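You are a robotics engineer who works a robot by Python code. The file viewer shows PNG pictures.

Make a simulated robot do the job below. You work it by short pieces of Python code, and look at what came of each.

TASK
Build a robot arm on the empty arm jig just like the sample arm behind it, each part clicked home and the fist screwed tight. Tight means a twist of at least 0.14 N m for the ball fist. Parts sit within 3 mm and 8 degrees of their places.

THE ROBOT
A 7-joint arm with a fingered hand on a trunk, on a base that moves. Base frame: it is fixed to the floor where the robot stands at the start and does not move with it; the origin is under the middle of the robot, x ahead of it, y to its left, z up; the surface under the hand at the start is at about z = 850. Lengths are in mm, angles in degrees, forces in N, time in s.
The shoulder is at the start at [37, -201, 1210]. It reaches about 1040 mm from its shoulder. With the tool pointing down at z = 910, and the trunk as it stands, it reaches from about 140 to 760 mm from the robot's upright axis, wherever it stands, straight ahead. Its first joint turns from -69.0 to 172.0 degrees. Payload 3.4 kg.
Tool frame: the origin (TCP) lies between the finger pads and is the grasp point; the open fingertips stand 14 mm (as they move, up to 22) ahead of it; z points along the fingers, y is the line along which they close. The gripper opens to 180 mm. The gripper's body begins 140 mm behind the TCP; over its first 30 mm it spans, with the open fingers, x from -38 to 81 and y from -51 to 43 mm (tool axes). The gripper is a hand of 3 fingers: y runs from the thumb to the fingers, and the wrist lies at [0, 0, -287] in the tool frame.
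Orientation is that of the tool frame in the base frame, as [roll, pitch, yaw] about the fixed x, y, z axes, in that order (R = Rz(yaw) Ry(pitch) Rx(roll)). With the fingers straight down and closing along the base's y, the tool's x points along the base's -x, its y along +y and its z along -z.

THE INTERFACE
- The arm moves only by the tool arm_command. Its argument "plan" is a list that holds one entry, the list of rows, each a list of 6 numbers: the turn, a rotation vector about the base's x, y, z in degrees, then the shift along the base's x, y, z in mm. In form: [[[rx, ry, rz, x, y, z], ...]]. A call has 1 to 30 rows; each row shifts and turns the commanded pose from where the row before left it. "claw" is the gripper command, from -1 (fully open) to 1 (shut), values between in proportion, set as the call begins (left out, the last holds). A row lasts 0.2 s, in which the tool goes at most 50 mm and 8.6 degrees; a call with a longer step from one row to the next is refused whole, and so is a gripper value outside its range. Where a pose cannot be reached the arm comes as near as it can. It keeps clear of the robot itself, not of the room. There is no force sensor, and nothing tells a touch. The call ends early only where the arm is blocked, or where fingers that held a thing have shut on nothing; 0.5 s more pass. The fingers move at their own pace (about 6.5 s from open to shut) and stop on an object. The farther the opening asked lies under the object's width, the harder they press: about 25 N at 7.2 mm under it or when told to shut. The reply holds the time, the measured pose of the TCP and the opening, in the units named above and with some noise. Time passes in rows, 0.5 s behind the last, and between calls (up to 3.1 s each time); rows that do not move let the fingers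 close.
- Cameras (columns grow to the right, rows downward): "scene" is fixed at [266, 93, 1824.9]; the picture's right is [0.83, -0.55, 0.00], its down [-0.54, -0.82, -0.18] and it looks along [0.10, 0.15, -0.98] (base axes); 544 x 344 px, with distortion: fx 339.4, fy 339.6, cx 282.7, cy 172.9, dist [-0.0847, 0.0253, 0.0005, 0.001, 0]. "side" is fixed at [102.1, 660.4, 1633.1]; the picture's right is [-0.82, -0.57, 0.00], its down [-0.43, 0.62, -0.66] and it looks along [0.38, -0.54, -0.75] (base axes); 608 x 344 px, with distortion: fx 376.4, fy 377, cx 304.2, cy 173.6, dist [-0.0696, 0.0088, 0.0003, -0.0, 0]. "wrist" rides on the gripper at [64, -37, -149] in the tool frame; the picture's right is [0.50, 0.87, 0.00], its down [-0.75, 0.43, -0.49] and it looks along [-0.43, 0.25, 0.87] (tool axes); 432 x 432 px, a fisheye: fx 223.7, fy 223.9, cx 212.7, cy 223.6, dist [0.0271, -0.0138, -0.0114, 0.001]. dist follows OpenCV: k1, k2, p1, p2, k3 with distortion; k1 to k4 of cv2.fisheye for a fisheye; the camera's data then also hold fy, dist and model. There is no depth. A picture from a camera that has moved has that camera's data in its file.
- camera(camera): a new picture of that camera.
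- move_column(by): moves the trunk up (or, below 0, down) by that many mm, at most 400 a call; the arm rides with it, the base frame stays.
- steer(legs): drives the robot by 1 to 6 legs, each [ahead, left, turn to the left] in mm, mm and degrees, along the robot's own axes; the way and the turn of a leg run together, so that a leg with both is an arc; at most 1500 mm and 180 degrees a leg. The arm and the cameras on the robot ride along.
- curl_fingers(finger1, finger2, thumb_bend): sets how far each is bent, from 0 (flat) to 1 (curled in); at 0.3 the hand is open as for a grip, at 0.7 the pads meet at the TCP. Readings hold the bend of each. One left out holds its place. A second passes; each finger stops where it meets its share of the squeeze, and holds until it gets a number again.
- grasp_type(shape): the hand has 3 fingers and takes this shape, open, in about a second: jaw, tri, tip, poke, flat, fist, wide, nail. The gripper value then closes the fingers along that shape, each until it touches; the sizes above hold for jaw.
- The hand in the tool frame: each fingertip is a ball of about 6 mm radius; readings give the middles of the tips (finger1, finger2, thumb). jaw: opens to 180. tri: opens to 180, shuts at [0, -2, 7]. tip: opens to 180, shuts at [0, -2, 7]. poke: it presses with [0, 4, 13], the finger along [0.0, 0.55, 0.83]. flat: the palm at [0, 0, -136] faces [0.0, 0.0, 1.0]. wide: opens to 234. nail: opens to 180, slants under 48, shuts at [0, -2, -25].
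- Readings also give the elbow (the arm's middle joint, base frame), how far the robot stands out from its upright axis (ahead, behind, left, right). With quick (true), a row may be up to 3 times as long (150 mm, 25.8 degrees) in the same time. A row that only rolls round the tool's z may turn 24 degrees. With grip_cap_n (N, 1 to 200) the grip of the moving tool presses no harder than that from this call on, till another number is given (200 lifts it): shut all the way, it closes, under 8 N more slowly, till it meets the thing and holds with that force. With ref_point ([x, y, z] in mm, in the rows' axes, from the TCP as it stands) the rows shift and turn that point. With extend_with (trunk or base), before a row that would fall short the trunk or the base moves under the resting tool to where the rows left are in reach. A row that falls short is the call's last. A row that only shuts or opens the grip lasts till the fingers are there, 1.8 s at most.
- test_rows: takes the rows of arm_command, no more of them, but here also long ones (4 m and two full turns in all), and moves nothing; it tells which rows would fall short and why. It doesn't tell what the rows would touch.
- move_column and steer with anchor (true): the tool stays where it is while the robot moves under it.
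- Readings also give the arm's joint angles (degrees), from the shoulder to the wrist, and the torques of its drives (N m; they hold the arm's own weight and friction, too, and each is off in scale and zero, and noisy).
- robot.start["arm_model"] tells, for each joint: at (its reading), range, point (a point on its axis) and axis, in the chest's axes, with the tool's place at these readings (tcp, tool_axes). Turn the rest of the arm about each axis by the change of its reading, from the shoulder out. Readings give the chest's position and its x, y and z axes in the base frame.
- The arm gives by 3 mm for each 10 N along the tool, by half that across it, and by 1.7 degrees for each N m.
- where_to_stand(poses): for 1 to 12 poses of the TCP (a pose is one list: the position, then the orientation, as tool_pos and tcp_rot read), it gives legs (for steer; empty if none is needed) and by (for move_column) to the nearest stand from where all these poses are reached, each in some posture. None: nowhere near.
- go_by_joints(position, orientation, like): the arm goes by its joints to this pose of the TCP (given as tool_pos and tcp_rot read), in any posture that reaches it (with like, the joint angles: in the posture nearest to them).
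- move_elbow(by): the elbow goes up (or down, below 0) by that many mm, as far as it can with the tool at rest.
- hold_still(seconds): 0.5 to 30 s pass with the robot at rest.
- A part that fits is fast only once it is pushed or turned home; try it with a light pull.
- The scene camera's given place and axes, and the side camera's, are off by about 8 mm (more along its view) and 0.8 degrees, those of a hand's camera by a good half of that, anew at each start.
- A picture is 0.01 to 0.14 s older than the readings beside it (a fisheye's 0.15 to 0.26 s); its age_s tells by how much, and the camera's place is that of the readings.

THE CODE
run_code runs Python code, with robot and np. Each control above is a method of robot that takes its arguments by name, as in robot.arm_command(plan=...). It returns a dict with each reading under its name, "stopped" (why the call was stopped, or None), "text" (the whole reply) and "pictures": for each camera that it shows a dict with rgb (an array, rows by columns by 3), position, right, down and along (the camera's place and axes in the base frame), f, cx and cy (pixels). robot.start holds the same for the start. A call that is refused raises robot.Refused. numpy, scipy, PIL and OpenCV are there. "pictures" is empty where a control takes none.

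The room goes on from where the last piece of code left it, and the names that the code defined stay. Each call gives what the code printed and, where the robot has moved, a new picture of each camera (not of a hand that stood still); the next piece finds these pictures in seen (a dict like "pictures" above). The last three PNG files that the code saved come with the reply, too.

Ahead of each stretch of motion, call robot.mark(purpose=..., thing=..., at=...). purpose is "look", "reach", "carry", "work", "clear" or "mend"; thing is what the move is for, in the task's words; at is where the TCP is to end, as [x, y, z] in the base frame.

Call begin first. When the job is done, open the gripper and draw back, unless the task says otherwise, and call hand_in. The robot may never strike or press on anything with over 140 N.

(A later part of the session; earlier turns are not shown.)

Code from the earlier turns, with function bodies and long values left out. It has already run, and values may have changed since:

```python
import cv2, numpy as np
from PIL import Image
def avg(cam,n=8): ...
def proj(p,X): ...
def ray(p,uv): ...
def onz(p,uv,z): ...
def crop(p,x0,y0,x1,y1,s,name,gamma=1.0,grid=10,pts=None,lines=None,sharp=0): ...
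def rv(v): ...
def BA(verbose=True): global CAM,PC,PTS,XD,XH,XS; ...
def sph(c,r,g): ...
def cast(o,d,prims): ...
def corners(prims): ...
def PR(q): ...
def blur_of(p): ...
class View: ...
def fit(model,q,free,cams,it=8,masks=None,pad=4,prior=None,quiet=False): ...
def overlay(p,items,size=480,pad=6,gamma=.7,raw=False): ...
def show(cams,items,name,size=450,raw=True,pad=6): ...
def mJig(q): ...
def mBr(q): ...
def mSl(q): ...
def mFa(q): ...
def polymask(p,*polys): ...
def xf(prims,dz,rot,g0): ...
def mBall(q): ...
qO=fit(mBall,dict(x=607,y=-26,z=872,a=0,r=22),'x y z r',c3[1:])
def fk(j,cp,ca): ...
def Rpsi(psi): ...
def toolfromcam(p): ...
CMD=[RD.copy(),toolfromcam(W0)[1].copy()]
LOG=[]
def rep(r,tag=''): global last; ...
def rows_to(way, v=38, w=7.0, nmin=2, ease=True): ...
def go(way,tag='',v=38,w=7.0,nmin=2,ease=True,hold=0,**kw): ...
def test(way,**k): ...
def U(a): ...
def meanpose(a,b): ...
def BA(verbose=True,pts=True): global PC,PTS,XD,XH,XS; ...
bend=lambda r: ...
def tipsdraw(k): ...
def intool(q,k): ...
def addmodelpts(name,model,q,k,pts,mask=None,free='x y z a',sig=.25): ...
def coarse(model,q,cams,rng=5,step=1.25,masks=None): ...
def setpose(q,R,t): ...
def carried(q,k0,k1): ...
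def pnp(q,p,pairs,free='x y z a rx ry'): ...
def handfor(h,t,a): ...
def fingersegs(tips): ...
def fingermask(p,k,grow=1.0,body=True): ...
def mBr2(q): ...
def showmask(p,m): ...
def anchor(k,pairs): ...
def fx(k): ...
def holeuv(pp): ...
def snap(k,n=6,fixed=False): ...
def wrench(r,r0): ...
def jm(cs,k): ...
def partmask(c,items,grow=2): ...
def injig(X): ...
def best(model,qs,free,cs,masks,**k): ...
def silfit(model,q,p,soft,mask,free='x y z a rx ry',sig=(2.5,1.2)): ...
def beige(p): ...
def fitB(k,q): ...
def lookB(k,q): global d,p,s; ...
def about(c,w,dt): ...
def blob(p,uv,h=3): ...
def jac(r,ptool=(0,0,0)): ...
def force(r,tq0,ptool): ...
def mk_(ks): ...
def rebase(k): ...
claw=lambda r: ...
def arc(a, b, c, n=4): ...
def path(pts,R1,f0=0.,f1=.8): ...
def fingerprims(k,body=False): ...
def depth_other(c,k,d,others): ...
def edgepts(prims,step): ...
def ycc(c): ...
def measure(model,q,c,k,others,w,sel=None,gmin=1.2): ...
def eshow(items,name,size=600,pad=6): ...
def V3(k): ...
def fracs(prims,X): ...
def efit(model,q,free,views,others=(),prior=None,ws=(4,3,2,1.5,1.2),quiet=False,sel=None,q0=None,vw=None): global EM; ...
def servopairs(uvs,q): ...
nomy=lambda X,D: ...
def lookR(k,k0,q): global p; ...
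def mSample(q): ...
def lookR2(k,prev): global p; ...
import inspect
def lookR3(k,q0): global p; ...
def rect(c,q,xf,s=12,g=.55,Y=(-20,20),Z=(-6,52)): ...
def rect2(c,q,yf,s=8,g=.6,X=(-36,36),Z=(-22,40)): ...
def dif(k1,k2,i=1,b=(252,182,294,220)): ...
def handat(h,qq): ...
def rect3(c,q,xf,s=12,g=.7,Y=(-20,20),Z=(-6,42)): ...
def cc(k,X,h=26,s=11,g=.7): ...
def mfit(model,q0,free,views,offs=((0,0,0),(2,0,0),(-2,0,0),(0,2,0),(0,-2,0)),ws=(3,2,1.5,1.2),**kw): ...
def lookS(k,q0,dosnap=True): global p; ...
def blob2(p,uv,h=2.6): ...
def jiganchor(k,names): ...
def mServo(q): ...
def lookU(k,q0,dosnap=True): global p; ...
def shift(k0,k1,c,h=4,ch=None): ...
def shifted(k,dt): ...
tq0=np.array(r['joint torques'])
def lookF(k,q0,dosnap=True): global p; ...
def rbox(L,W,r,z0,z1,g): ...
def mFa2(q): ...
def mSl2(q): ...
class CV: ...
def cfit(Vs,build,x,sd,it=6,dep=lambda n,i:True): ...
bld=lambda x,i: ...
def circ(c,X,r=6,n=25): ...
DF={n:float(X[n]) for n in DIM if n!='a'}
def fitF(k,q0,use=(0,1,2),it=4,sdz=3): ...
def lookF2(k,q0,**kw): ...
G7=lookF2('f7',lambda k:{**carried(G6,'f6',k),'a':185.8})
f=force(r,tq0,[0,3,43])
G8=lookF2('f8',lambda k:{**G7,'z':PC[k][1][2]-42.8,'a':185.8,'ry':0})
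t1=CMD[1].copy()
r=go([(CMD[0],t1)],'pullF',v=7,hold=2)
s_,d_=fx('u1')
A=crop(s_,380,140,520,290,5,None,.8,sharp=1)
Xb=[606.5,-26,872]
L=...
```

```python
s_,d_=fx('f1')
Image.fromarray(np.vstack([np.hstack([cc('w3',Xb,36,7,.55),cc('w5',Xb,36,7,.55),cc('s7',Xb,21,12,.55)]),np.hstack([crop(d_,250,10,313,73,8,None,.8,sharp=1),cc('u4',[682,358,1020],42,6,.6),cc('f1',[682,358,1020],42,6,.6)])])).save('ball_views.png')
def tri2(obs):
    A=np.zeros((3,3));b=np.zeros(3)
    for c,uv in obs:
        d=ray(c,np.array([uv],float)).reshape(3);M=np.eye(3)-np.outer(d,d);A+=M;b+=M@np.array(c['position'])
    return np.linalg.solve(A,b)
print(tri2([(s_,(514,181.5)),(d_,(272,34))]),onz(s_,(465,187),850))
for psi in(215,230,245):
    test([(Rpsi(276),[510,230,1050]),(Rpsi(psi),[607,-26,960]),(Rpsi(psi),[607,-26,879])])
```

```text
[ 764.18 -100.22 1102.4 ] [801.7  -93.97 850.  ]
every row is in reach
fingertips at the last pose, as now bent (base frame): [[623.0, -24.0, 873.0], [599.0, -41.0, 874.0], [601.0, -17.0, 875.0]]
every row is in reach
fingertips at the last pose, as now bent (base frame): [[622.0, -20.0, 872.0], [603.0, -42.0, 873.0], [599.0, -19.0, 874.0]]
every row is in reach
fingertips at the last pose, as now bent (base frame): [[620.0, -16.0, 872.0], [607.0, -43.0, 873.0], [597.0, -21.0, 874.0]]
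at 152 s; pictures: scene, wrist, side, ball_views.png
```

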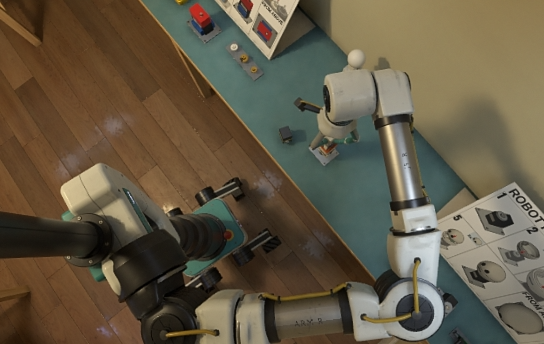

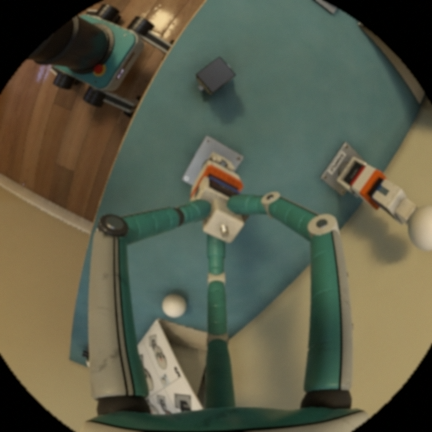

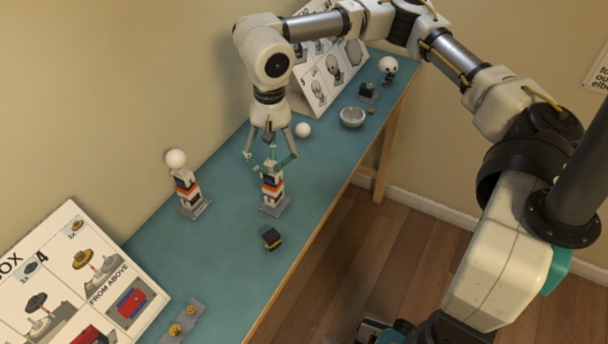

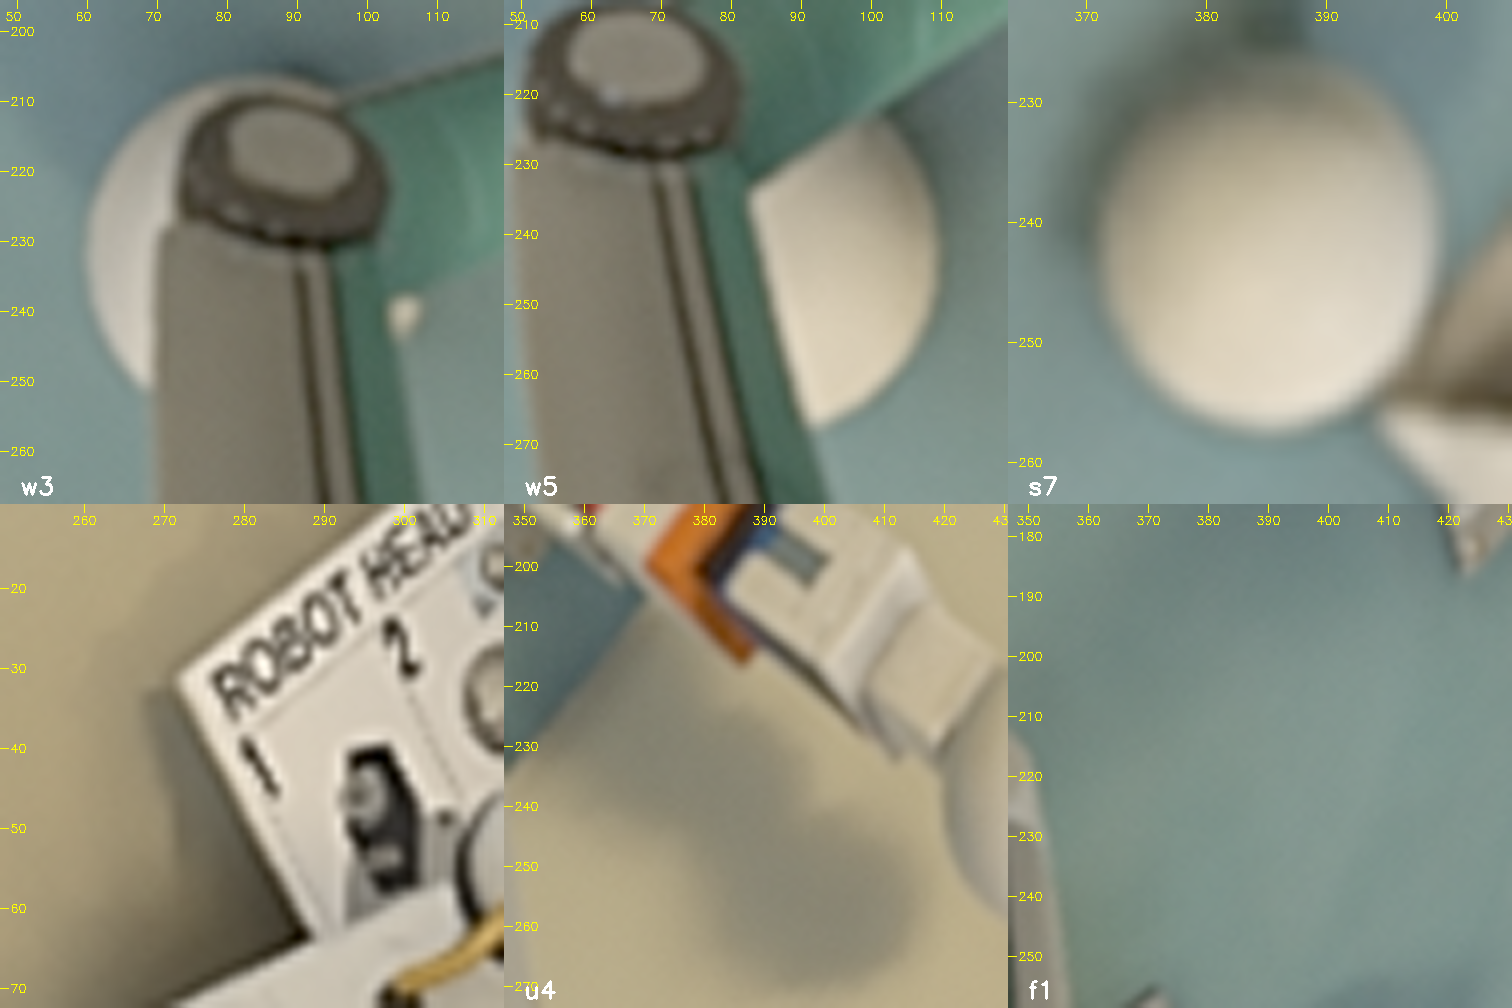

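```python
import inspect
ps=avg('scene',6);pd=avg('side',6);pw=avg('wrist',3)
crop(ps,0,0,544,344,2,'a.png',.8,grid=40);crop(pd,0,0,608,344,2,'b.png',.8,grid=40);crop(pw,0,0,432,432,2,'c.png',.8,grid=40)
for t,r,R,c in LOG[-45:]:
    print(t,r['time_s'],r['tool_pos'],r['tcp_rot'],r['finger_gap'],r['joint angles'][6],r['joint torques'][6])
```

```text
easeR 82.6 [516.5, 226.9, 933.8] [176.7, -0.1, -174.0] 30.3 144.8 0.33
insR 83.9 [518.3, 226.3, 931.5] [176.3, 0.1, -176.6] 30.4 147.0 0.41
easeR 85.4 [518.0, 226.8, 935.7] [176.4, 0.1, -176.8] 28.6 147.1 0.33
alignR 86.8 [515.9, 227.3, 937.6] [179.1, 1.2, -168.9] 28.5 141.7 0.22
alignR 90.2 [517.3, 227.9, 936.0] [179.0, 0.1, -175.5] 28.6 147.4 0.23
insR 91.5 [517.8, 225.3, 931.8] [178.9, -0.1, -176.4] 28.6 147.6 0.27
slideR 92.8 [519.2, 227.3, 934.2] [179.1, -0.4, -179.1] 29.0 150.3 0.4
insR 94.1 [516.7, 226.0, 931.0] [178.9, -0.1, -175.6] 29.1 147.1 0.32
slideR 95.5 [519.5, 226.7, 934.5] [175.1, -2.6, 179.4] 29.2 148.3 0.35
rockR 96.8 [518.8, 225.4, 933.2] [-179.1, 0.1, 179.4] 28.9 152.9 0.42
swingR 98.8 [514.9, 227.0, 933.3] [-179.3, 2.9, -171.5] 28.9 146.6 0.17
insR 100.3 [516.4, 227.5, 920.2] [-179.1, -0.2, -174.2] 28.9 147.0 0.22
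pressR 101.4 [516.0, 228.0, 917.5] [-179.0, 0.1, -174.2] 29.8 147.0 0.13
pullR 102.8 [516.2, 227.7, 919.1] [-178.9, -0.2, -174.2] 28.7 147.2 0.17
relR 104.3 [517.1, 226.7, 921.0] [-178.9, -0.1, -174.0] 61.5 146.8 0.29
toS 108.2 [592.4, 261.8, 893.2] [179.6, 0.1, -59.4] 60.6 22.6 0.33
downS 109.3 [593.1, 263.0, 867.9] [179.9, -0.3, -59.0] 53.7 22.4 0.24
gripS 110.8 [593.1, 263.0, 867.9] [179.9, -0.3, -59.0] 40.0 22.4 0.25
carryS 114.0 [514.4, 234.0, 945.9] [177.0, -0.4, 5.2] 39.8 -30.3 0.28
alignS 114.6 [515.0, 234.6, 945.0] [176.5, -0.3, 6.2] 39.6 -30.9 0.2
insS 115.7 [514.2, 235.7, 939.4] [176.7, -0.7, 6.2] 39.5 -30.6 0.27
pressS 117.0 [514.8, 236.7, 927.5] [177.2, -0.4, 6.1] 38.7 -31.1 0.21
pullS 118.2 [515.0, 235.5, 929.3] [177.2, -0.1, 6.2] 38.6 -31.1 0.32
relS 119.3 [515.0, 235.4, 929.0] [177.1, -0.3, 6.3] 56.8 -31.0 0.28
toU 122.4 [412.6, 417.3, 903.2] [-179.8, -0.2, 85.3] 57.1 -88.5 0.29
downU 123.7 [409.7, 419.2, 889.9] [179.7, -0.2, 85.8] 41.9 -88.2 0.24
gripU 125.1 [409.8, 417.5, 890.0] [179.8, -0.2, 85.8] 30.7 -88.2 0.27
carryU 127.9 [503.7, 227.8, 984.7] [177.1, -0.4, 96.1] 30.2 -119.8 0.26
alignU 129.0 [505.6, 229.1, 980.2] [175.2, -0.6, 96.9] 29.8 -119.7 0.25
alignU 129.6 [503.7, 227.9, 979.9] [176.0, -0.7, 96.8] 28.8 -120.0 0.23
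settle 130.1 [503.6, 227.8, 979.8] [176.1, -0.6, 96.8] 28.7 -120.0 0.27
insU 131.4 [503.9, 229.5, 974.1] [176.2, -0.6, 96.8] 28.5 -120.0 0.24
pressU 132.9 [505.6, 230.9, 969.4] [176.0, -1.0, 96.8] 32.5 -120.4 0.23
pullU 134.2 [504.7, 229.5, 970.3] [176.7, -0.7, 96.7] 32.3 -120.4 0.28
relU 135.3 [506.9, 229.0, 969.0] [176.5, -0.8, 96.8] 43.3 -120.5 0.31
toF 138.5 [418.3, 479.6, 905.6] [-179.8, 0.0, 21.8] 45.5 -26.6 0.29
downF 139.6 [420.1, 481.3, 896.8] [-179.7, 0.0, 21.8] 34.1 -26.9 0.26
gripF 140.9 [420.2, 481.2, 896.9] [-179.7, 0.0, 21.8] 20.3 -26.9 0.26
carryF 144.4 [510.2, 231.6, 1028.5] [177.2, 0.2, 94.8] 19.7 -119.7 0.31
alignF 145.5 [511.2, 230.2, 1022.4] [177.7, -0.2, 95.9] 19.8 -121.2 0.24
alignF 146.4 [508.1, 230.8, 1021.5] [177.4, -0.8, 96.3] 19.7 -121.5 0.28
insF 147.9 [509.3, 229.3, 1014.7] [177.2, -0.6, 95.9] 19.7 -120.6 0.29
insF 149.0 [509.4, 230.1, 1009.3] [177.2, -0.5, 95.9] 18.6 -120.6 0.23
pressF 150.5 [508.7, 230.9, 1000.1] [176.9, -0.6, 95.9] 20.9 -120.6 0.32
pullF 151.8 [509.5, 230.7, 1002.3] [177.1, -0.6, 95.9] 20.1 -120.3 0.3
at 152 s; pictures: a.png, b.png, c.png
```

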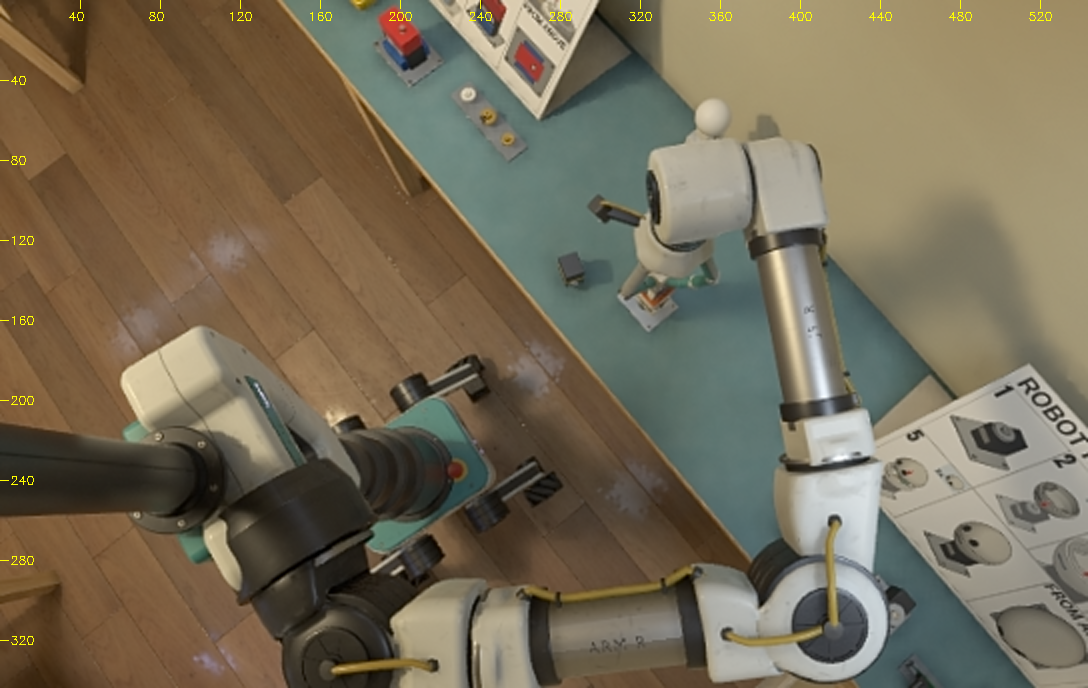

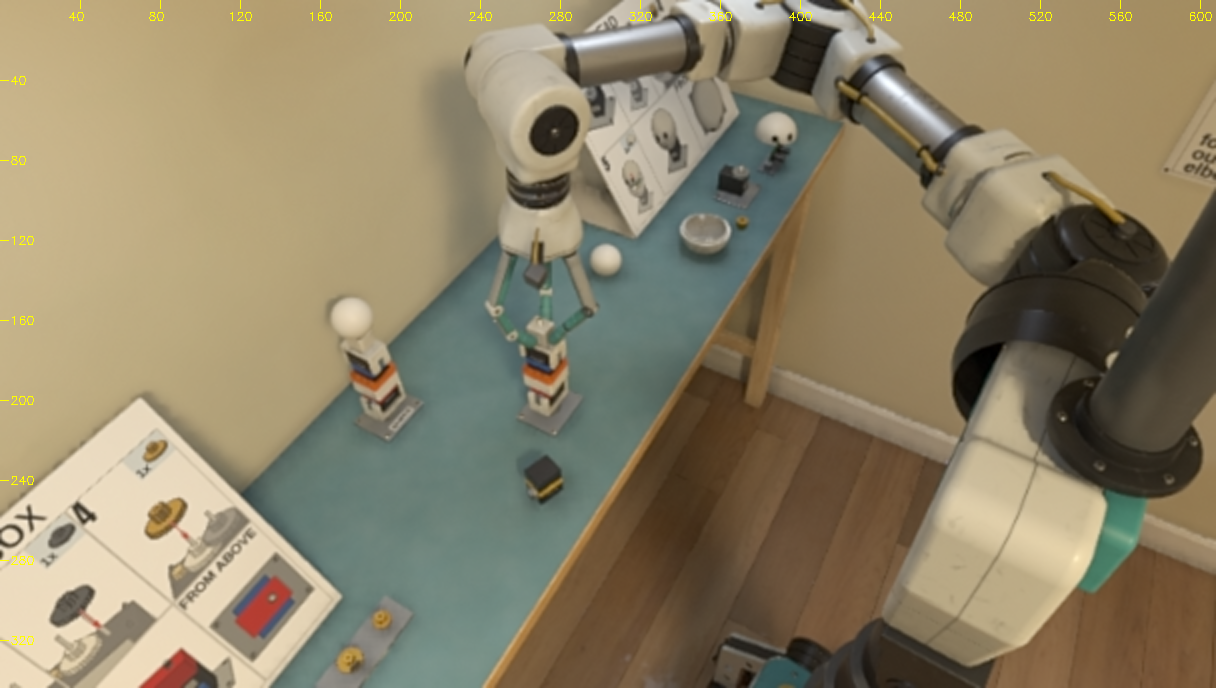

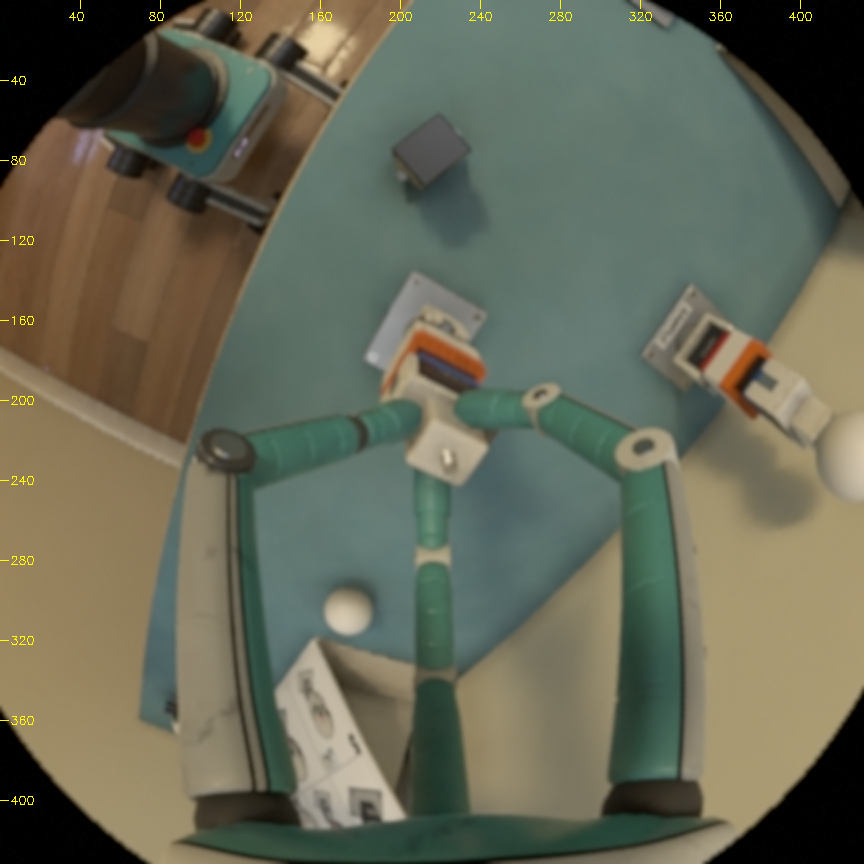

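```python
robot.mark(purpose='clear',thing='forearm bracket',at=[509.6,230.4,1002])
r=go([(CMD[0],np.array([509.6,230.4,1002.]))],'relF',nmin=1,hold=1,claw=claw(39))
snap('o0',fixed=True)
s,d=fx('o0')
crop(CAM['o0'],150,130,290,330,5,'a.png',.8,grid=20,lines=[circ(CAM['o0'],np.array([qO['x'],qO['y'],qO['z']]),22.5)])
crop(d,150,100,340,230,6,'b.png',.8,grid=20,lines=[circ(d,np.array([qO['x'],qO['y'],qO['z']]),22.5)])
```

```text
relF t 152.9 stop None pos [ 509.   230.7 1002.6] d [-0.6  0.3  0.6] drot [-0.01 -0.23 -0.15]
   gap 47.5 bend [0.6, 0.59, 0.6] tips [[26.0, 15.0, 7.9], [-26.9, 16.4, 7.4], [0.5, -29.4, 6.7]] 
   j [100.8, 32.3, -86.8, 97.7, -85.4, 94.3, -120.3] tq [19.89, 1.45, 9.49, 0.41, 0.58, 0.11, 0.28]
o0 tool [ 508.4   230.58 1002.77] cam d [-1.8   0.07  0.95] [-0.03 -0.16 -0.03]
at 153 s; pictures: scene, wrist, side, a.png, b.png
```

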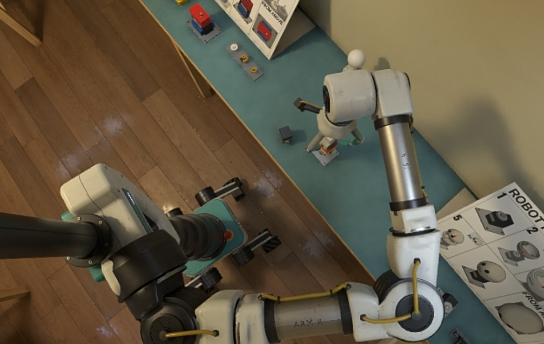

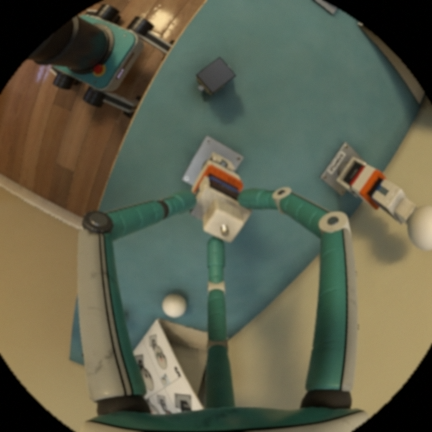

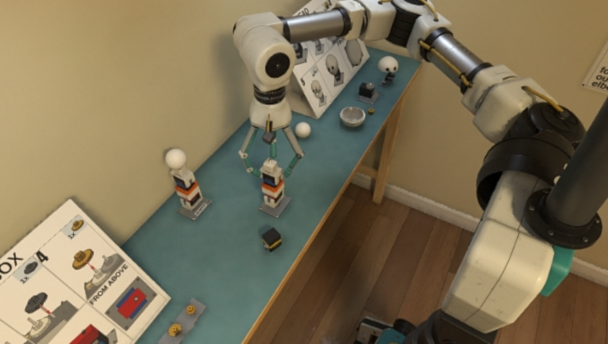

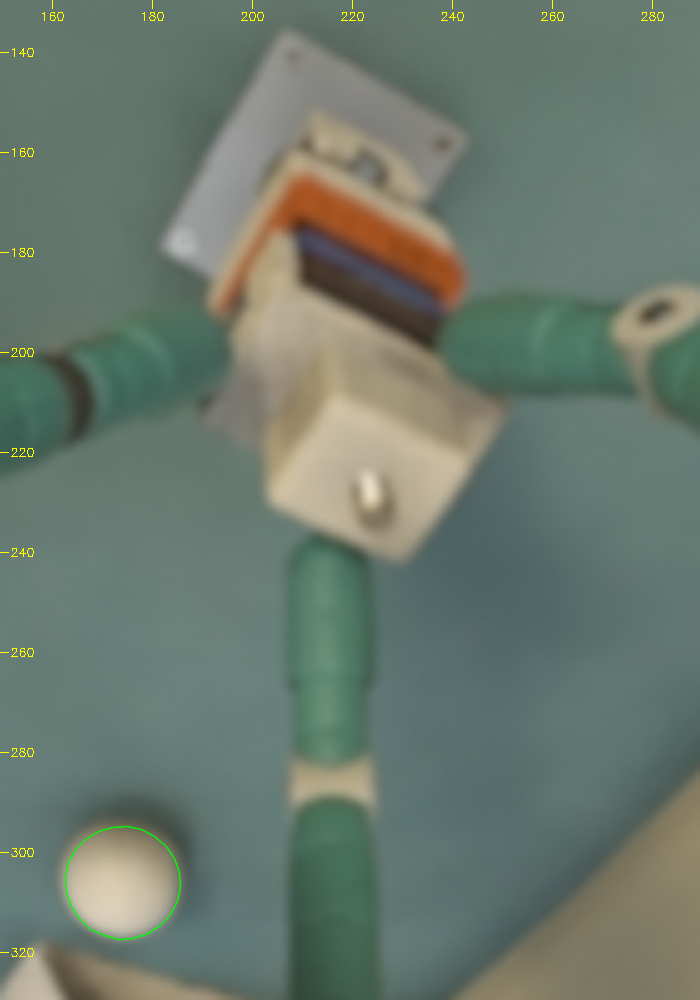

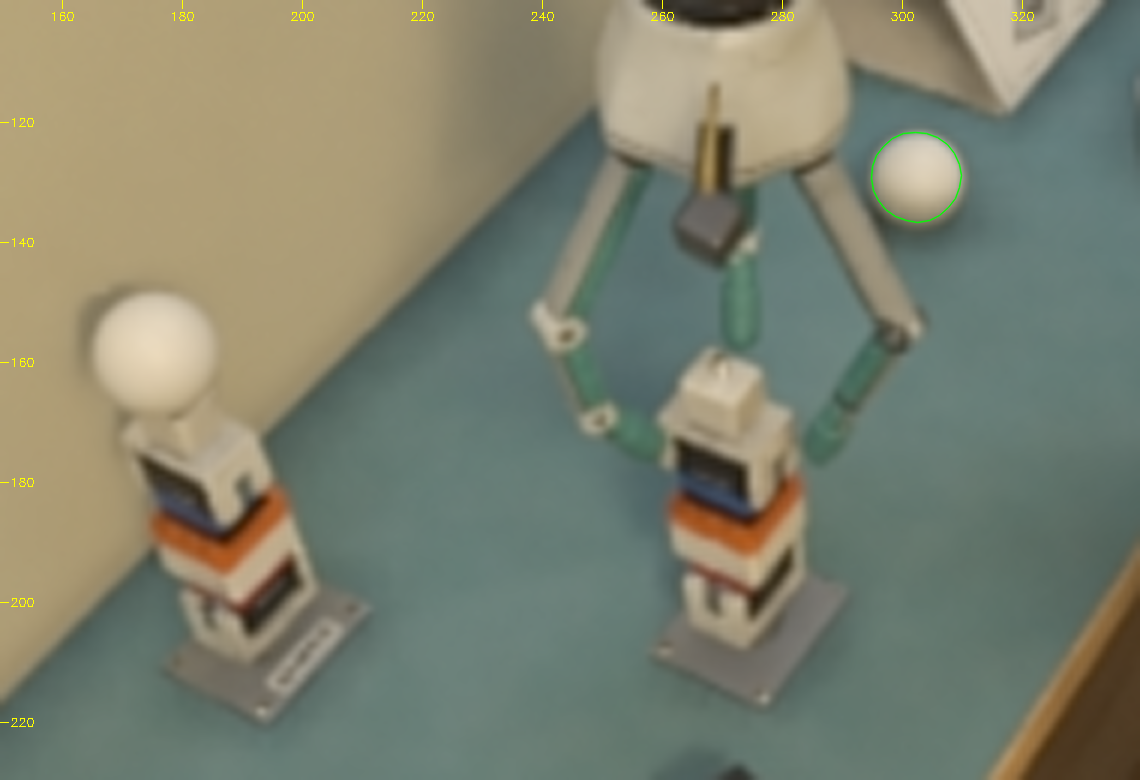

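```python
B=np.array([qO['x'],qO['y'],qO['z']])
Rb=Rpsi(222)
p0=CMD[1].copy()
pts=[p0+[0,0,22]]+arc(p0+[0,0,22],p0+[0,0,52],p0+[14,-40,50],4)+arc(p0+[14,-40,50],[B[0],B[1],1050],[B[0],B[1],935],6)+[np.array([B[0],B[1],912.])]
way=path(pts,Rb,.15,.8)
rows=rows_to(way);print(len(rows))
R,t=CMD[0].copy(),CMD[1].copy()
tips=np.array([39*U(a)+[0,0,7.5] for a in (30,150,-90)])
for row in rows:
    R=rv(row[:3])@R;t=t+row[3:]
    T=tips@R.T+t
    print(t.round(0),'tips to axis',np.linalg.norm(T[:,:2]-[515.2,231.45],axis=1).round(0),'z',(T[:,2]-6).round(0))
test(way)
```

```text
13
[ 510.  230. 1017.] tips to axis [36. 37. 44.] z [1005. 1004. 1002.]
[ 513.  222. 1044.] tips to axis [29. 46. 43.] z [1032. 1031. 1029.]
[ 523.  191. 1052.] tips to axis [28. 79. 52.] z [1040. 1039. 1037.]
[ 535.  161. 1050.] tips to axis [ 58. 112.  70.] z [1038. 1037. 1035.]
[ 547.  130. 1049.] tips to axis [ 93. 145.  93.] z [1036. 1035. 1034.]
[ 559.  100. 1044.] tips to axis [128. 177. 118.] z [1031. 1030. 1029.]
[ 570.   71. 1038.] tips to axis [164. 208. 145.] z [1025. 1025. 1024.]
[ 581.   42. 1027.] tips to axis [199. 237. 171.] z [1014. 1014. 1013.]
[ 592.   16. 1012.] tips to axis [232. 264. 196.] z [999. 999. 999.]
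[601.  -7. 990.] tips to axis [260. 286. 219.] z [977. 976. 976.]
[606. -22. 957.] tips to axis [277. 301. 234.] z [943. 943. 943.]
[608. -26. 927.] tips to axis [281. 305. 238.] z [914. 914. 914.]
[608. -26. 912.] tips to axis [281. 305. 238.] z [898. 899. 898.]
every row is in reach
fingertips at the last pose, as now bent (base frame): [[643.0, -18.0, 906.0], [596.0, -62.0, 906.0], [583.0, 2.0, 906.0]]
at 153 s; pictures: scene, wrist, side
```

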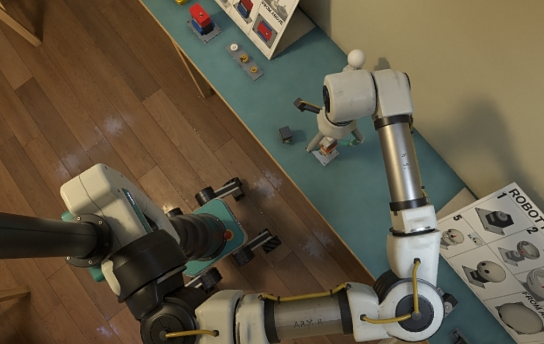

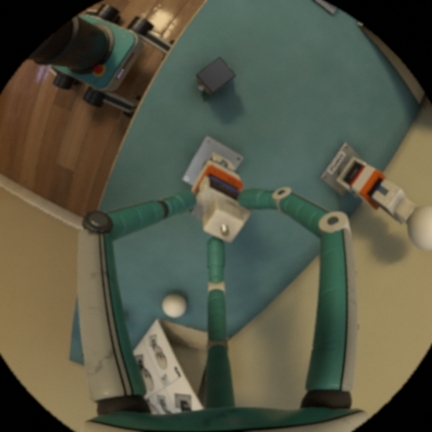

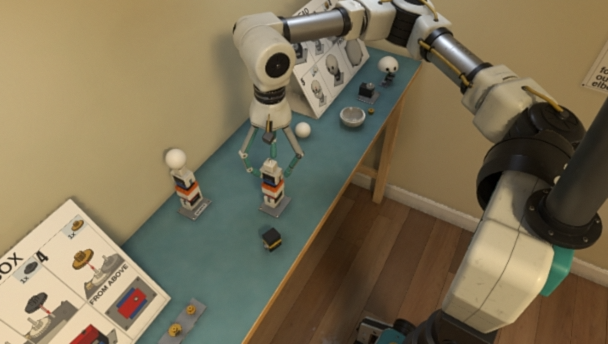

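```python
robot.mark(purpose='reach',thing='ball fist',at=[float(B[0]),float(B[1]),879.5])
r=go(way,'toO',hold=2)
snap('o1',fixed=True)
crop(CAM['o1'],150,130,290,270,6,'a.png',.8,grid=20,lines=[circ(CAM['o1'],B,22.5)])
```

```text
toO t 156.2 stop None pos [606.8 -25.4 912.9] d [-1.   0.4  0.9] drot [ 0.07 -0.07 -0.1 ]
   gap 64.6 bend [0.56, 0.55, 0.56] tips [[34.3, 18.6, 7.2], [-34.5, 19.6, 6.7], [-0.3, -38.8, 7.6]] 
   j [93.9, 51.8, -91.7, 78.3, -89.6, 88.6, -105.5] tq [19.38, 2.47, 9.34, 2.02, 0.56, 0.02, 0.31]
o1 tool [606.77 -25.33 912.99] cam d [-1.08  0.52  1.09] [ 0.17 -0.   -0.05]
at 156 s; pictures: scene, wrist, side, a.png
```

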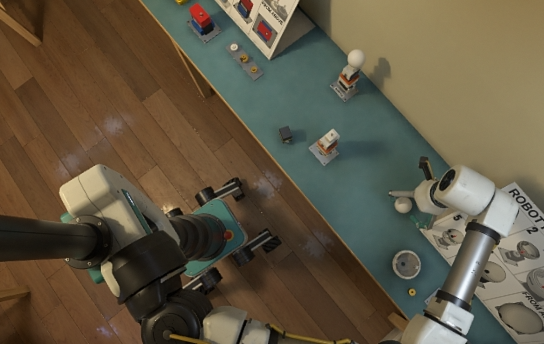

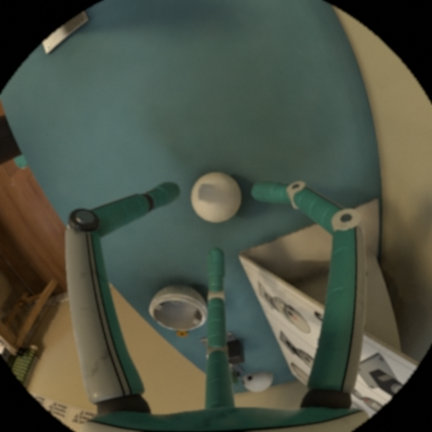

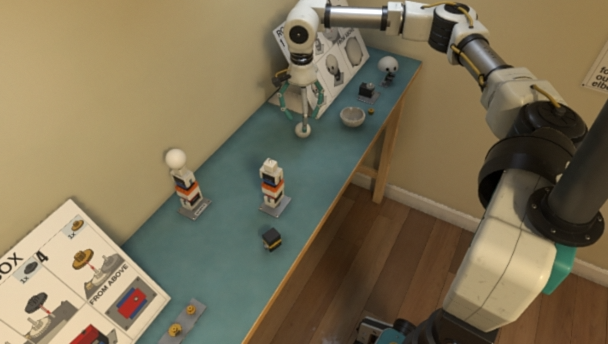

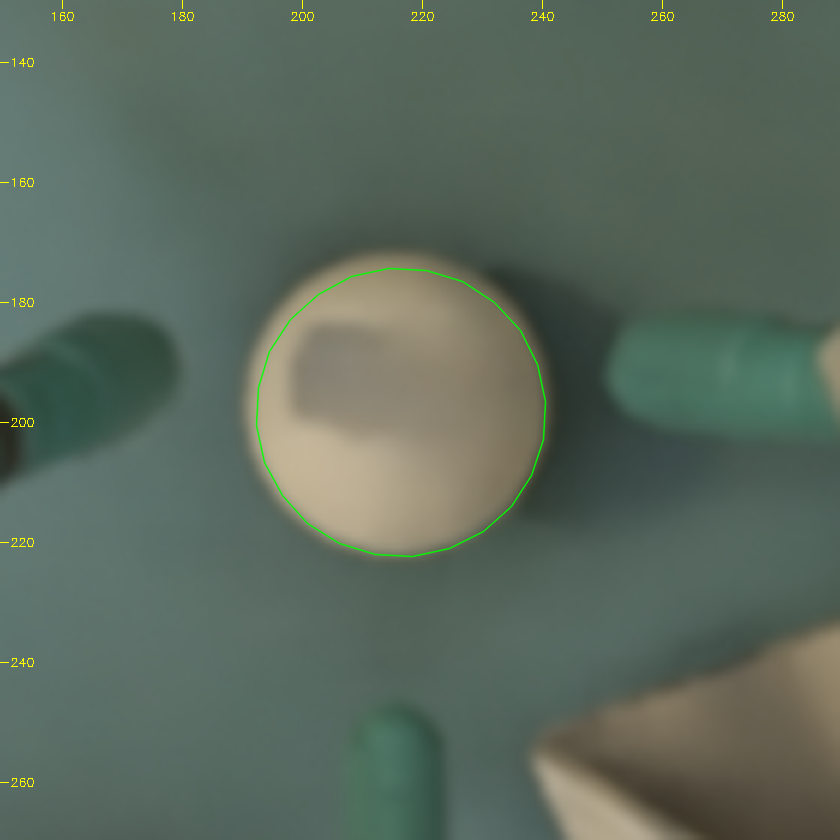

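```python
from scipy.ndimage import map_coordinates
from scipy.optimize import least_squares
def balledge(c,X,r,mask=None,n=72,half=4.0,lin=False):
    pts=circ(c,np.array(X,float),r,n+1)[:-1];u0=proj(c,np.array(X,float))[0];a=c['rgb'].astype(float)
    if lin:a=255*(a/255)**2.2
    out=[];s=np.arange(-half-1,half+1.01,.25)
    for p in pts:
        nn=(p-u0)/np.linalg.norm(p-u0);P=p+s[:,None]*nn
        if mask is not None and mask[np.clip(P[:,1].round().astype(int),0,mask.shape[0]-1),np.clip(P[:,0].round().astype(int),0,mask.shape[1]-1)].any():continue
        v=np.array([map_coordinates(a[:,:,i],[P[:,1],P[:,0]],order=1) for i in range(3)]).T
        g=np.gradient(cv2.GaussianBlur(v,(1,0),0,sigmaY=2),axis=0);m=np.linalg.norm(g,axis=1);i=4+np.argmax(m[4:-4])
        gg=g@g[i]/m[i];w=np.clip(gg-.35*gg[i],0,None)*(abs(s-s[i])<2.5)
        out.append(np.r_[p+nn*(w@s/w.sum()),m[i]*4])
    return np.array(out)
def cone(c,E):
    D=np.array([ray(c,*e[:2]) if len(inspect.signature(ray).parameters)>2 else ray(c,e[:2]) for e in E]);return D
s,d=fx('o1')
E=balledge(CAM['o1'],B,23.7);print(cone(CAM['o1'],E)[:2])
```

```text
[[[-0.21 -0.35 -0.91]]

 [[-0.2  -0.34 -0.92]]]
at 156 s; pictures: none, as the robot has not moved
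```

```python
def conefit(c,X,r,mask=None,half=4.0,lin=False):
    X=np.array(X,float);o=np.array(c['position'],float)
    for it in range(3):
        E=balledge(c,X,r,mask,half=half,lin=lin);D=ray(c,E[:,:2]);w=np.clip(E[:,2]/np.median(E[:,2]),0,1)
        def F(x):
            v=x-o;L=np.linalg.norm(v);return (np.arccos(D@v/L)-np.arcsin(r/L))*c['f']*w
        so=least_squares(F,X,loss='soft_l1',f_scale=.2);X=so.x
    v=X-o;L=np.linalg.norm(v)
    return v/L,np.arcsin(r/L),np.std(so.fun),len(E),X
vs=[('o1',CAM['o1'],None),('o0',CAM['o0'],None),('side0',fx('o0')[1],None),('scene1',fx('o1')[0],fingermask(fx('o1')[0],'o1'))]
for lin in (False,True):
  for n,c,m in vs:
    v,al,sd,ne,X=conefit(c,B,23.5,m,3 if n!='o1' else 4,lin);o=np.array(c['position'])
    for z in (872.5,):
        L=(z-o[2])/v[2];print(n,lin,ne,round(sd,2),(o+L*v).round(2),'r',(L*np.sin(al)).round(2),'px',round(al*c['f'],2),'dir',(v[:2]/v[2]).round(2))
# sample ball
S0=np.array([683,358,1033.6])
for n,c in zip(('scene','side'),fx('o1')):
    v,al,sd,ne,X=conefit(c,S0,23,None,3,True);o=np.array(c['position']);L=(1033.6-o[2])/v[2];print(n,ne,round(sd,2),(o+L*v).round(2),(L*np.sin(al)).round(2),(v[:2]/v[2]).round(2))
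print(PC['o1'][1],CMD[1])
```

```text
o1 False 72 0.1 [607.74 -24.3  872.5 ] r 23.01 px 24.81 dir [0.11 0.4 ]
o0 False 72 0.17 [606.37 -25.04 872.5 ] r 22.2 px 11.02 dir [-0.56  1.13]
side0 False 72 0.44 [606.8  -25.83 872.5 ] r 21.9 px 7.22 dir [-0.65  0.9 ]
scene1 False 31 0.04 [607.51 -24.78 872.5 ] r 23.51 px 7.88 dir [-0.35  0.13]
o1 True 72 0.09 [607.69 -24.32 872.5 ] r 22.66 px 24.42 dir [0.11 0.4 ]
o0 True 72 0.47 [606.55 -26.15 872.5 ] r 20.98 px 10.4 dir [-0.56  1.14]
side0 True 72 0.45 [607.54 -27.83 872.5 ] r 20.21 px 6.65 dir [-0.65  0.9 ]
scene1 True 32 0.06 [607.22 -24.56 872.5 ] r 22.6 px 7.58 dir [-0.35  0.13]
scene 72 0.27 [ 680.45  360.82 1033.6 ] 19.27 [-0.52 -0.34]
side 72 0.38 [ 683.49  357.5  1033.6 ] 20.52 [-0.95  0.51]
[606.77 -25.33 912.99] [607.82 -25.77 912.  ]
at 156 s; pictures: none, as the robot has not moved
```

```python
for t,r_,R,c in LOG:
    print(t,r_['time_s'],r_['finger_gap'],r_['bend'],r_['fingertips'])
```

```text
hoverB 3.1 110.8 [0.45, 0.45, 0.45] [[54.0, 30.8, 7.7], [-54.2, 30.7, 7.2], [0.8, -63.1, 6.8]]
pre 4.2 61.3 [0.63, 0.63, 0.45] [[19.2, 10.6, 7.1], [-19.0, 10.8, 6.6], [0.8, -63.1, 6.8]]
downB 6.5 61.0 [0.63, 0.63, 0.45] [[19.2, 10.6, 7.1], [-19.0, 10.8, 6.6], [0.8, -63.1, 6.8]]
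gripB 8.0 27.5 [0.68, 0.68, 0.56] [[9.1, 4.8, 6.6], [-8.9, 3.3, 6.5], [-0.1, -36.5, 7.3]]
up 9.5 28.7 [0.68, 0.68, 0.56] [[8.8, 4.9, 8.3], [-8.4, 6.0, 7.3], [-0.2, -38.4, 7.1]]
open 10.4 56.6 [0.64, 0.64, 0.46] [[17.0, 10.0, 8.1], [-17.0, 9.5, 7.4], [-0.2, -60.1, 7.1]]
down 12.1 56.6 [0.64, 0.64, 0.46] [[17.0, 10.0, 8.1], [-17.0, 9.5, 7.4], [-0.2, -60.1, 7.1]]
gripB 13.2 40.0 [0.68, 0.68, 0.51] [[9.9, 6.3, 6.8], [-9.1, 6.7, 7.0], [-0.3, -48.0, 7.0]]
lift 15.9 41.7 [0.68, 0.69, 0.49] [[9.7, 4.0, 7.1], [-8.3, 3.1, 6.7], [0.0, -52.5, 6.5]]
steer 34.7 40.9 [0.68, 0.68, 0.48] [[8.9, 4.6, 6.5], [-9.1, 5.5, 7.2], [1.1, -49.9, 5.1]]
hold 35.2 36.4 [0.68, 0.68, 0.56] [[9.1, 5.8, 7.2], [-10.7, 5.9, 8.2], [-0.3, -44.3, 10.5]]
over key 37.1 37.8 [0.68, 0.68, 0.51] [[9.0, 4.8, 6.8], [-9.2, 4.8, 7.0], [0.1, -45.6, 6.0]]
align 39.1 41.9 [0.68, 0.68, 0.48] [[10.7, 4.5, 6.5], [-8.6, 3.5, 8.0], [-1.2, -51.3, 5.1]]
set 41.4 41.4 [0.68, 0.68, 0.52] [[8.4, 4.9, 8.3], [-10.6, 5.0, 7.2], [0.3, -50.0, 8.3]]
thumb 42.3 48.0 [0.68, 0.68, 0.47] [[8.4, 4.9, 8.3], [-10.6, 5.0, 7.2], [0.0, -56.9, 8.2]]
rock 44.2 47.4 [0.68, 0.68, 0.47] [[8.4, 4.9, 8.3], [-10.6, 5.0, 7.2], [0.9, -55.9, 8.1]]
rock 45.6 50.0 [0.68, 0.68, 0.46] [[8.4, 4.9, 8.3], [-10.6, 5.0, 7.2], [-0.4, -59.7, 8.7]]
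rock 47.1 52.1 [0.68, 0.68, 0.45] [[8.4, 4.9, 8.3], [-10.6, 5.0, 7.2], [0.1, -60.8, 7.4]]
shift 48.4 49.1 [0.68, 0.68, 0.46] [[8.4, 4.9, 8.3], [-10.6, 5.0, 7.2], [0.7, -58.4, 7.7]]
shift 49.8 48.2 [0.68, 0.68, 0.46] [[8.4, 4.9, 8.3], [-10.6, 5.0, 7.2], [0.2, -56.5, 7.6]]
set 51.9 47.8 [0.68, 0.68, 0.46] [[8.4, 4.9, 8.3], [-10.6, 5.0, 7.2], [0.2, -56.5, 7.6]]
press 53.2 51.9 [0.68, 0.68, 0.45] [[8.4, 4.9, 8.3], [-10.6, 5.0, 7.2], [0.9, -60.6, 8.6]]
press 54.3 56.2 [0.68, 0.68, 0.44] [[8.4, 4.9, 8.3], [-10.6, 5.0, 7.2], [-0.3, -64.9, 6.5]]
pull 56.2 45.4 [0.68, 0.68, 0.46] [[8.4, 4.9, 8.3], [-10.6, 5.0, 7.2], [0.5, -54.7, 7.8]]
rel 57.5 62.1 [0.68, 0.68, 0.41] [[8.4, 4.9, 8.3], [-10.6, 5.0, 7.2], [-0.5, -71.9, 6.4]]
rise 58.9 62.1 [0.68, 0.68, 0.41] [[8.4, 4.9, 8.3], [-10.6, 5.0, 7.2], [-0.5, -71.9, 6.4]]
toR 62.0 55.7 [0.58, 0.58, 0.58] [[29.1, 17.6, 7.7], [-30.0, 16.5, 7.7], [0.1, -34.0, 7.7]]
gripR 63.8 29.9 [0.63, 0.65, 0.64] [[19.6, 11.7, 7.2], [-15.7, 8.9, 6.9], [-0.8, -17.5, 5.7]]
carryR 67.2 29.0 [0.63, 0.65, 0.64] [[19.5, 11.8, 7.3], [-15.7, 8.9, 6.9], [0.6, -17.1, 6.2]]
insR 69.1 28.2 [0.63, 0.64, 0.64] [[19.5, 11.8, 7.3], [-16.7, 9.9, 7.0], [0.6, -17.1, 6.2]]
pressR 70.8 29.6 [0.63, 0.65, 0.64] [[18.8, 11.6, 5.9], [-16.8, 10.3, 6.7], [-0.2, -15.1, 4.6]]
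pressR 71.6 29.7 [0.63, 0.65, 0.64] [[18.8, 11.6, 5.9], [-16.8, 10.3, 6.7], [-0.2, -15.1, 4.6]]
pullR 73.0 29.4 [0.63, 0.65, 0.64] [[19.1, 12.0, 6.9], [-16.6, 9.1, 6.9], [0.1, -15.9, 5.2]]
pressR 74.8 29.8 [0.63, 0.65, 0.64] [[19.1, 12.0, 6.9], [-16.4, 9.5, 6.7], [0.9, -15.3, 3.7]]
pressR 75.8 30.5 [0.63, 0.65, 0.64] [[19.1, 12.0, 6.9], [-15.5, 9.9, 5.8], [-0.4, -13.7, 4.1]]
pullR 77.4 29.9 [0.63, 0.65, 0.64] [[18.1, 10.5, 7.0], [-16.6, 9.0, 7.3], [0.2, -15.7, 4.8]]
liftR 79.2 29.7 [0.63, 0.65, 0.64] [[18.1, 10.5, 7.0], [-17.2, 9.2, 7.1], [0.2, -15.7, 4.8]]
pressR 81.1 32.0 [0.64, 0.66, 0.63] [[19.8, 7.6, 4.6], [-15.3, 6.2, 4.8], [0.0, -16.8, 5.0]]
easeR 82.6 30.3 [0.64, 0.66, 0.64] [[20.4, 7.5, 5.6], [-15.4, 6.9, 6.7], [0.0, -16.8, 5.0]]
insR 83.9 30.4 [0.64, 0.66, 0.63] [[20.9, 6.0, 4.9], [-14.6, 6.8, 5.8], [0.0, -16.8, 5.0]]
easeR 85.4 28.6 [0.64, 0.65, 0.64] [[16.7, 8.4, 5.8], [-17.2, 6.0, 7.0], [-0.4, -17.6, 6.5]]
alignR 86.8 28.5 [0.64, 0.65, 0.64] [[19.6, 7.6, 7.3], [-16.3, 7.0, 5.4], [-0.3, -16.8, 5.7]]
alignR 90.2 28.6 [0.64, 0.66, 0.64] [[19.6, 7.6, 7.3], [-15.5, 6.8, 5.3], [0.1, -18.2, 6.8]]
insR 91.5 28.6 [0.64, 0.66, 0.64] [[21.0, 5.4, 6.4], [-14.2, 6.0, 4.8], [0.1, -18.2, 6.8]]
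slideR 92.8 29.0 [0.64, 0.66, 0.64] [[21.0, 5.4, 6.4], [-13.8, 7.2, 5.3], [0.1, -18.2, 6.8]]
insR 94.1 29.1 [0.64, 0.66, 0.64] [[19.6, 6.6, 5.4], [-15.6, 5.4, 4.6], [0.1, -18.2, 6.8]]
slideR 95.5 29.2 [0.64, 0.66, 0.64] [[20.1, 6.9, 6.4], [-14.8, 6.6, 6.2], [-0.8, -17.2, 5.5]]
rockR 96.8 28.9 [0.64, 0.66, 0.64] [[18.7, 8.4, 5.7], [-15.9, 5.7, 6.5], [-0.8, -17.2, 5.5]]
swingR 98.8 28.9 [0.64, 0.66, 0.64] [[18.7, 8.4, 5.7], [-16.4, 6.1, 5.1], [-0.8, -17.2, 5.5]]
insR 100.3 28.9 [0.64, 0.66, 0.64] [[18.7, 6.5, 6.1], [-16.4, 6.1, 5.1], [-0.8, -17.2, 5.5]]
pressR 101.4 29.8 [0.64, 0.66, 0.64] [[18.7, 6.5, 6.1], [-16.4, 6.1, 5.1], [0.1, -16.9, 4.6]]
pullR 102.8 28.7 [0.64, 0.66, 0.64] [[19.5, 8.0, 6.0], [-15.6, 7.1, 5.7], [0.1, -16.6, 5.3]]
relR 104.3 61.5 [0.57, 0.56, 0.56] [[31.2, 17.7, 7.0], [-32.2, 17.7, 6.7], [0.4, -35.6, 6.9]]
toS 108.2 60.6 [0.57, 0.56, 0.57] [[31.2, 17.7, 7.0], [-32.7, 18.9, 8.2], [0.3, -36.3, 7.7]]
downS 109.3 53.7 [0.57, 0.58, 0.58] [[29.0, 16.9, 7.7], [-28.5, 16.7, 7.4], [-0.4, -34.3, 8.0]]
gripS 110.8 40.0 [0.61, 0.61, 0.62] [[23.9, 13.2, 7.1], [-23.2, 13.2, 7.6], [0.1, -21.5, 4.6]]
carryS 114.0 39.8 [0.61, 0.61, 0.62] [[23.9, 15.1, 7.1], [-24.3, 14.3, 6.9], [0.7, -20.3, 6.0]]
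alignS 114.6 39.6 [0.61, 0.61, 0.62] [[23.9, 15.1, 7.1], [-24.3, 14.3, 6.9], [0.7, -20.3, 6.0]]
insS 115.7 39.5 [0.61, 0.61, 0.62] [[23.9, 15.1, 7.1], [-24.3, 14.3, 6.9], [0.9, -21.1, 6.5]]
pressS 117.0 38.7 [0.6, 0.6, 0.63] [[23.9, 15.1, 7.1], [-23.4, 15.9, 6.8], [-0.1, -20.3, 6.6]]
pullS 118.2 38.6 [0.6, 0.6, 0.63] [[23.9, 15.1, 7.1], [-23.4, 15.9, 6.8], [-0.1, -20.3, 6.6]]
relS 119.3 56.8 [0.57, 0.56, 0.58] [[30.4, 18.6, 7.4], [-31.9, 20.4, 7.4], [0.5, -32.4, 7.0]]
toU 122.4 57.1 [0.57, 0.57, 0.57] [[29.3, 18.0, 7.8], [-30.4, 17.6, 7.2], [0.4, -35.1, 6.9]]
downU 123.7 41.9 [0.61, 0.61, 0.6] [[22.8, 13.9, 6.8], [-24.0, 14.0, 8.1], [-0.5, -27.7, 7.2]]
gripU 125.1 30.7 [0.64, 0.64, 0.64] [[17.6, 10.0, 5.6], [-16.6, 10.7, 6.2], [-0.2, -16.3, 4.9]]
carryU 127.9 30.2 [0.64, 0.64, 0.64] [[18.3, 10.6, 6.5], [-17.1, 11.3, 6.0], [0.3, -15.1, 5.2]]
alignU 129.0 29.8 [0.64, 0.64, 0.64] [[18.3, 10.6, 6.5], [-17.1, 11.3, 6.0], [0.3, -15.1, 5.2]]
alignU 129.6 28.8 [0.64, 0.64, 0.65] [[18.3, 10.6, 6.5], [-17.1, 11.3, 6.0], [0.1, -16.5, 5.7]]
settle 130.1 28.7 [0.64, 0.64, 0.65] [[18.3, 10.6, 6.5], [-17.1, 11.3, 6.0], [0.1, -16.5, 5.7]]
insU 131.4 28.5 [0.64, 0.64, 0.65] [[18.3, 10.6, 6.5], [-17.1, 11.3, 6.0], [0.1, -16.5, 5.7]]
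pressU 132.9 32.5 [0.64, 0.65, 0.64] [[18.5, 8.7, 5.6], [-17.0, 9.1, 5.7], [0.0, -15.8, 5.2]]
pullU 134.2 32.3 [0.64, 0.65, 0.64] [[18.5, 8.7, 5.6], [-17.0, 9.1, 5.7], [0.0, -15.8, 5.2]]
relU 135.3 43.3 [0.6, 0.61, 0.6] [[25.8, 13.2, 6.7], [-23.9, 12.3, 6.8], [-0.7, -27.0, 7.1]]
toF 138.5 45.5 [0.6, 0.6, 0.6] [[24.7, 13.5, 7.2], [-24.3, 14.4, 6.9], [-0.2, -29.1, 6.7]]
downF 139.6 34.1 [0.62, 0.62, 0.63] [[21.0, 11.9, 6.9], [-21.1, 12.2, 7.7], [0.3, -24.4, 8.3]]
gripF 140.9 20.3 [0.66, 0.65, 0.66] [[14.9, 8.1, 6.5], [-14.2, 8.1, 6.3], [-0.9, -10.5, 6.1]]
carryF 144.4 19.7 [0.66, 0.65, 0.67] [[14.7, 8.8, 7.4], [-14.8, 9.0, 6.9], [-0.4, -11.0, 6.9]]
alignF 145.5 19.8 [0.66, 0.65, 0.67] [[14.7, 8.8, 7.4], [-14.8, 9.0, 6.9], [-0.4, -11.0, 6.9]]
alignF 146.4 19.7 [0.66, 0.65, 0.67] [[14.7, 8.8, 7.4], [-14.8, 9.0, 6.9], [-0.4, -11.0, 6.9]]
insF 147.9 19.7 [0.66, 0.65, 0.67] [[14.7, 8.8, 7.4], [-14.1, 9.5, 6.6], [-0.4, -11.0, 6.9]]
insF 149.0 18.6 [0.66, 0.65, 0.67] [[14.7, 8.8, 7.4], [-14.1, 9.5, 6.6], [-0.4, -11.0, 6.9]]
pressF 150.5 20.9 [0.66, 0.66, 0.67] [[14.7, 8.8, 7.4], [-15.3, 8.5, 6.6], [0.5, -9.9, 4.4]]
pullF 151.8 20.1 [0.66, 0.65, 0.67] [[13.4, 7.3, 7.2], [-15.2, 8.3, 6.3], [0.5, -9.9, 4.4]]
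relF 152.9 47.5 [0.6, 0.59, 0.6] [[26.0, 15.0, 7.9], [-26.9, 16.4, 7.4], [0.5, -29.4, 6.7]]
toO 156.2 64.6 [0.56, 0.55, 0.56] [[34.3, 18.6, 7.2], [-34.5, 19.6, 6.7], [-0.3, -38.8, 7.6]]
at 156 s; pictures: none, as the robot has not moved
```

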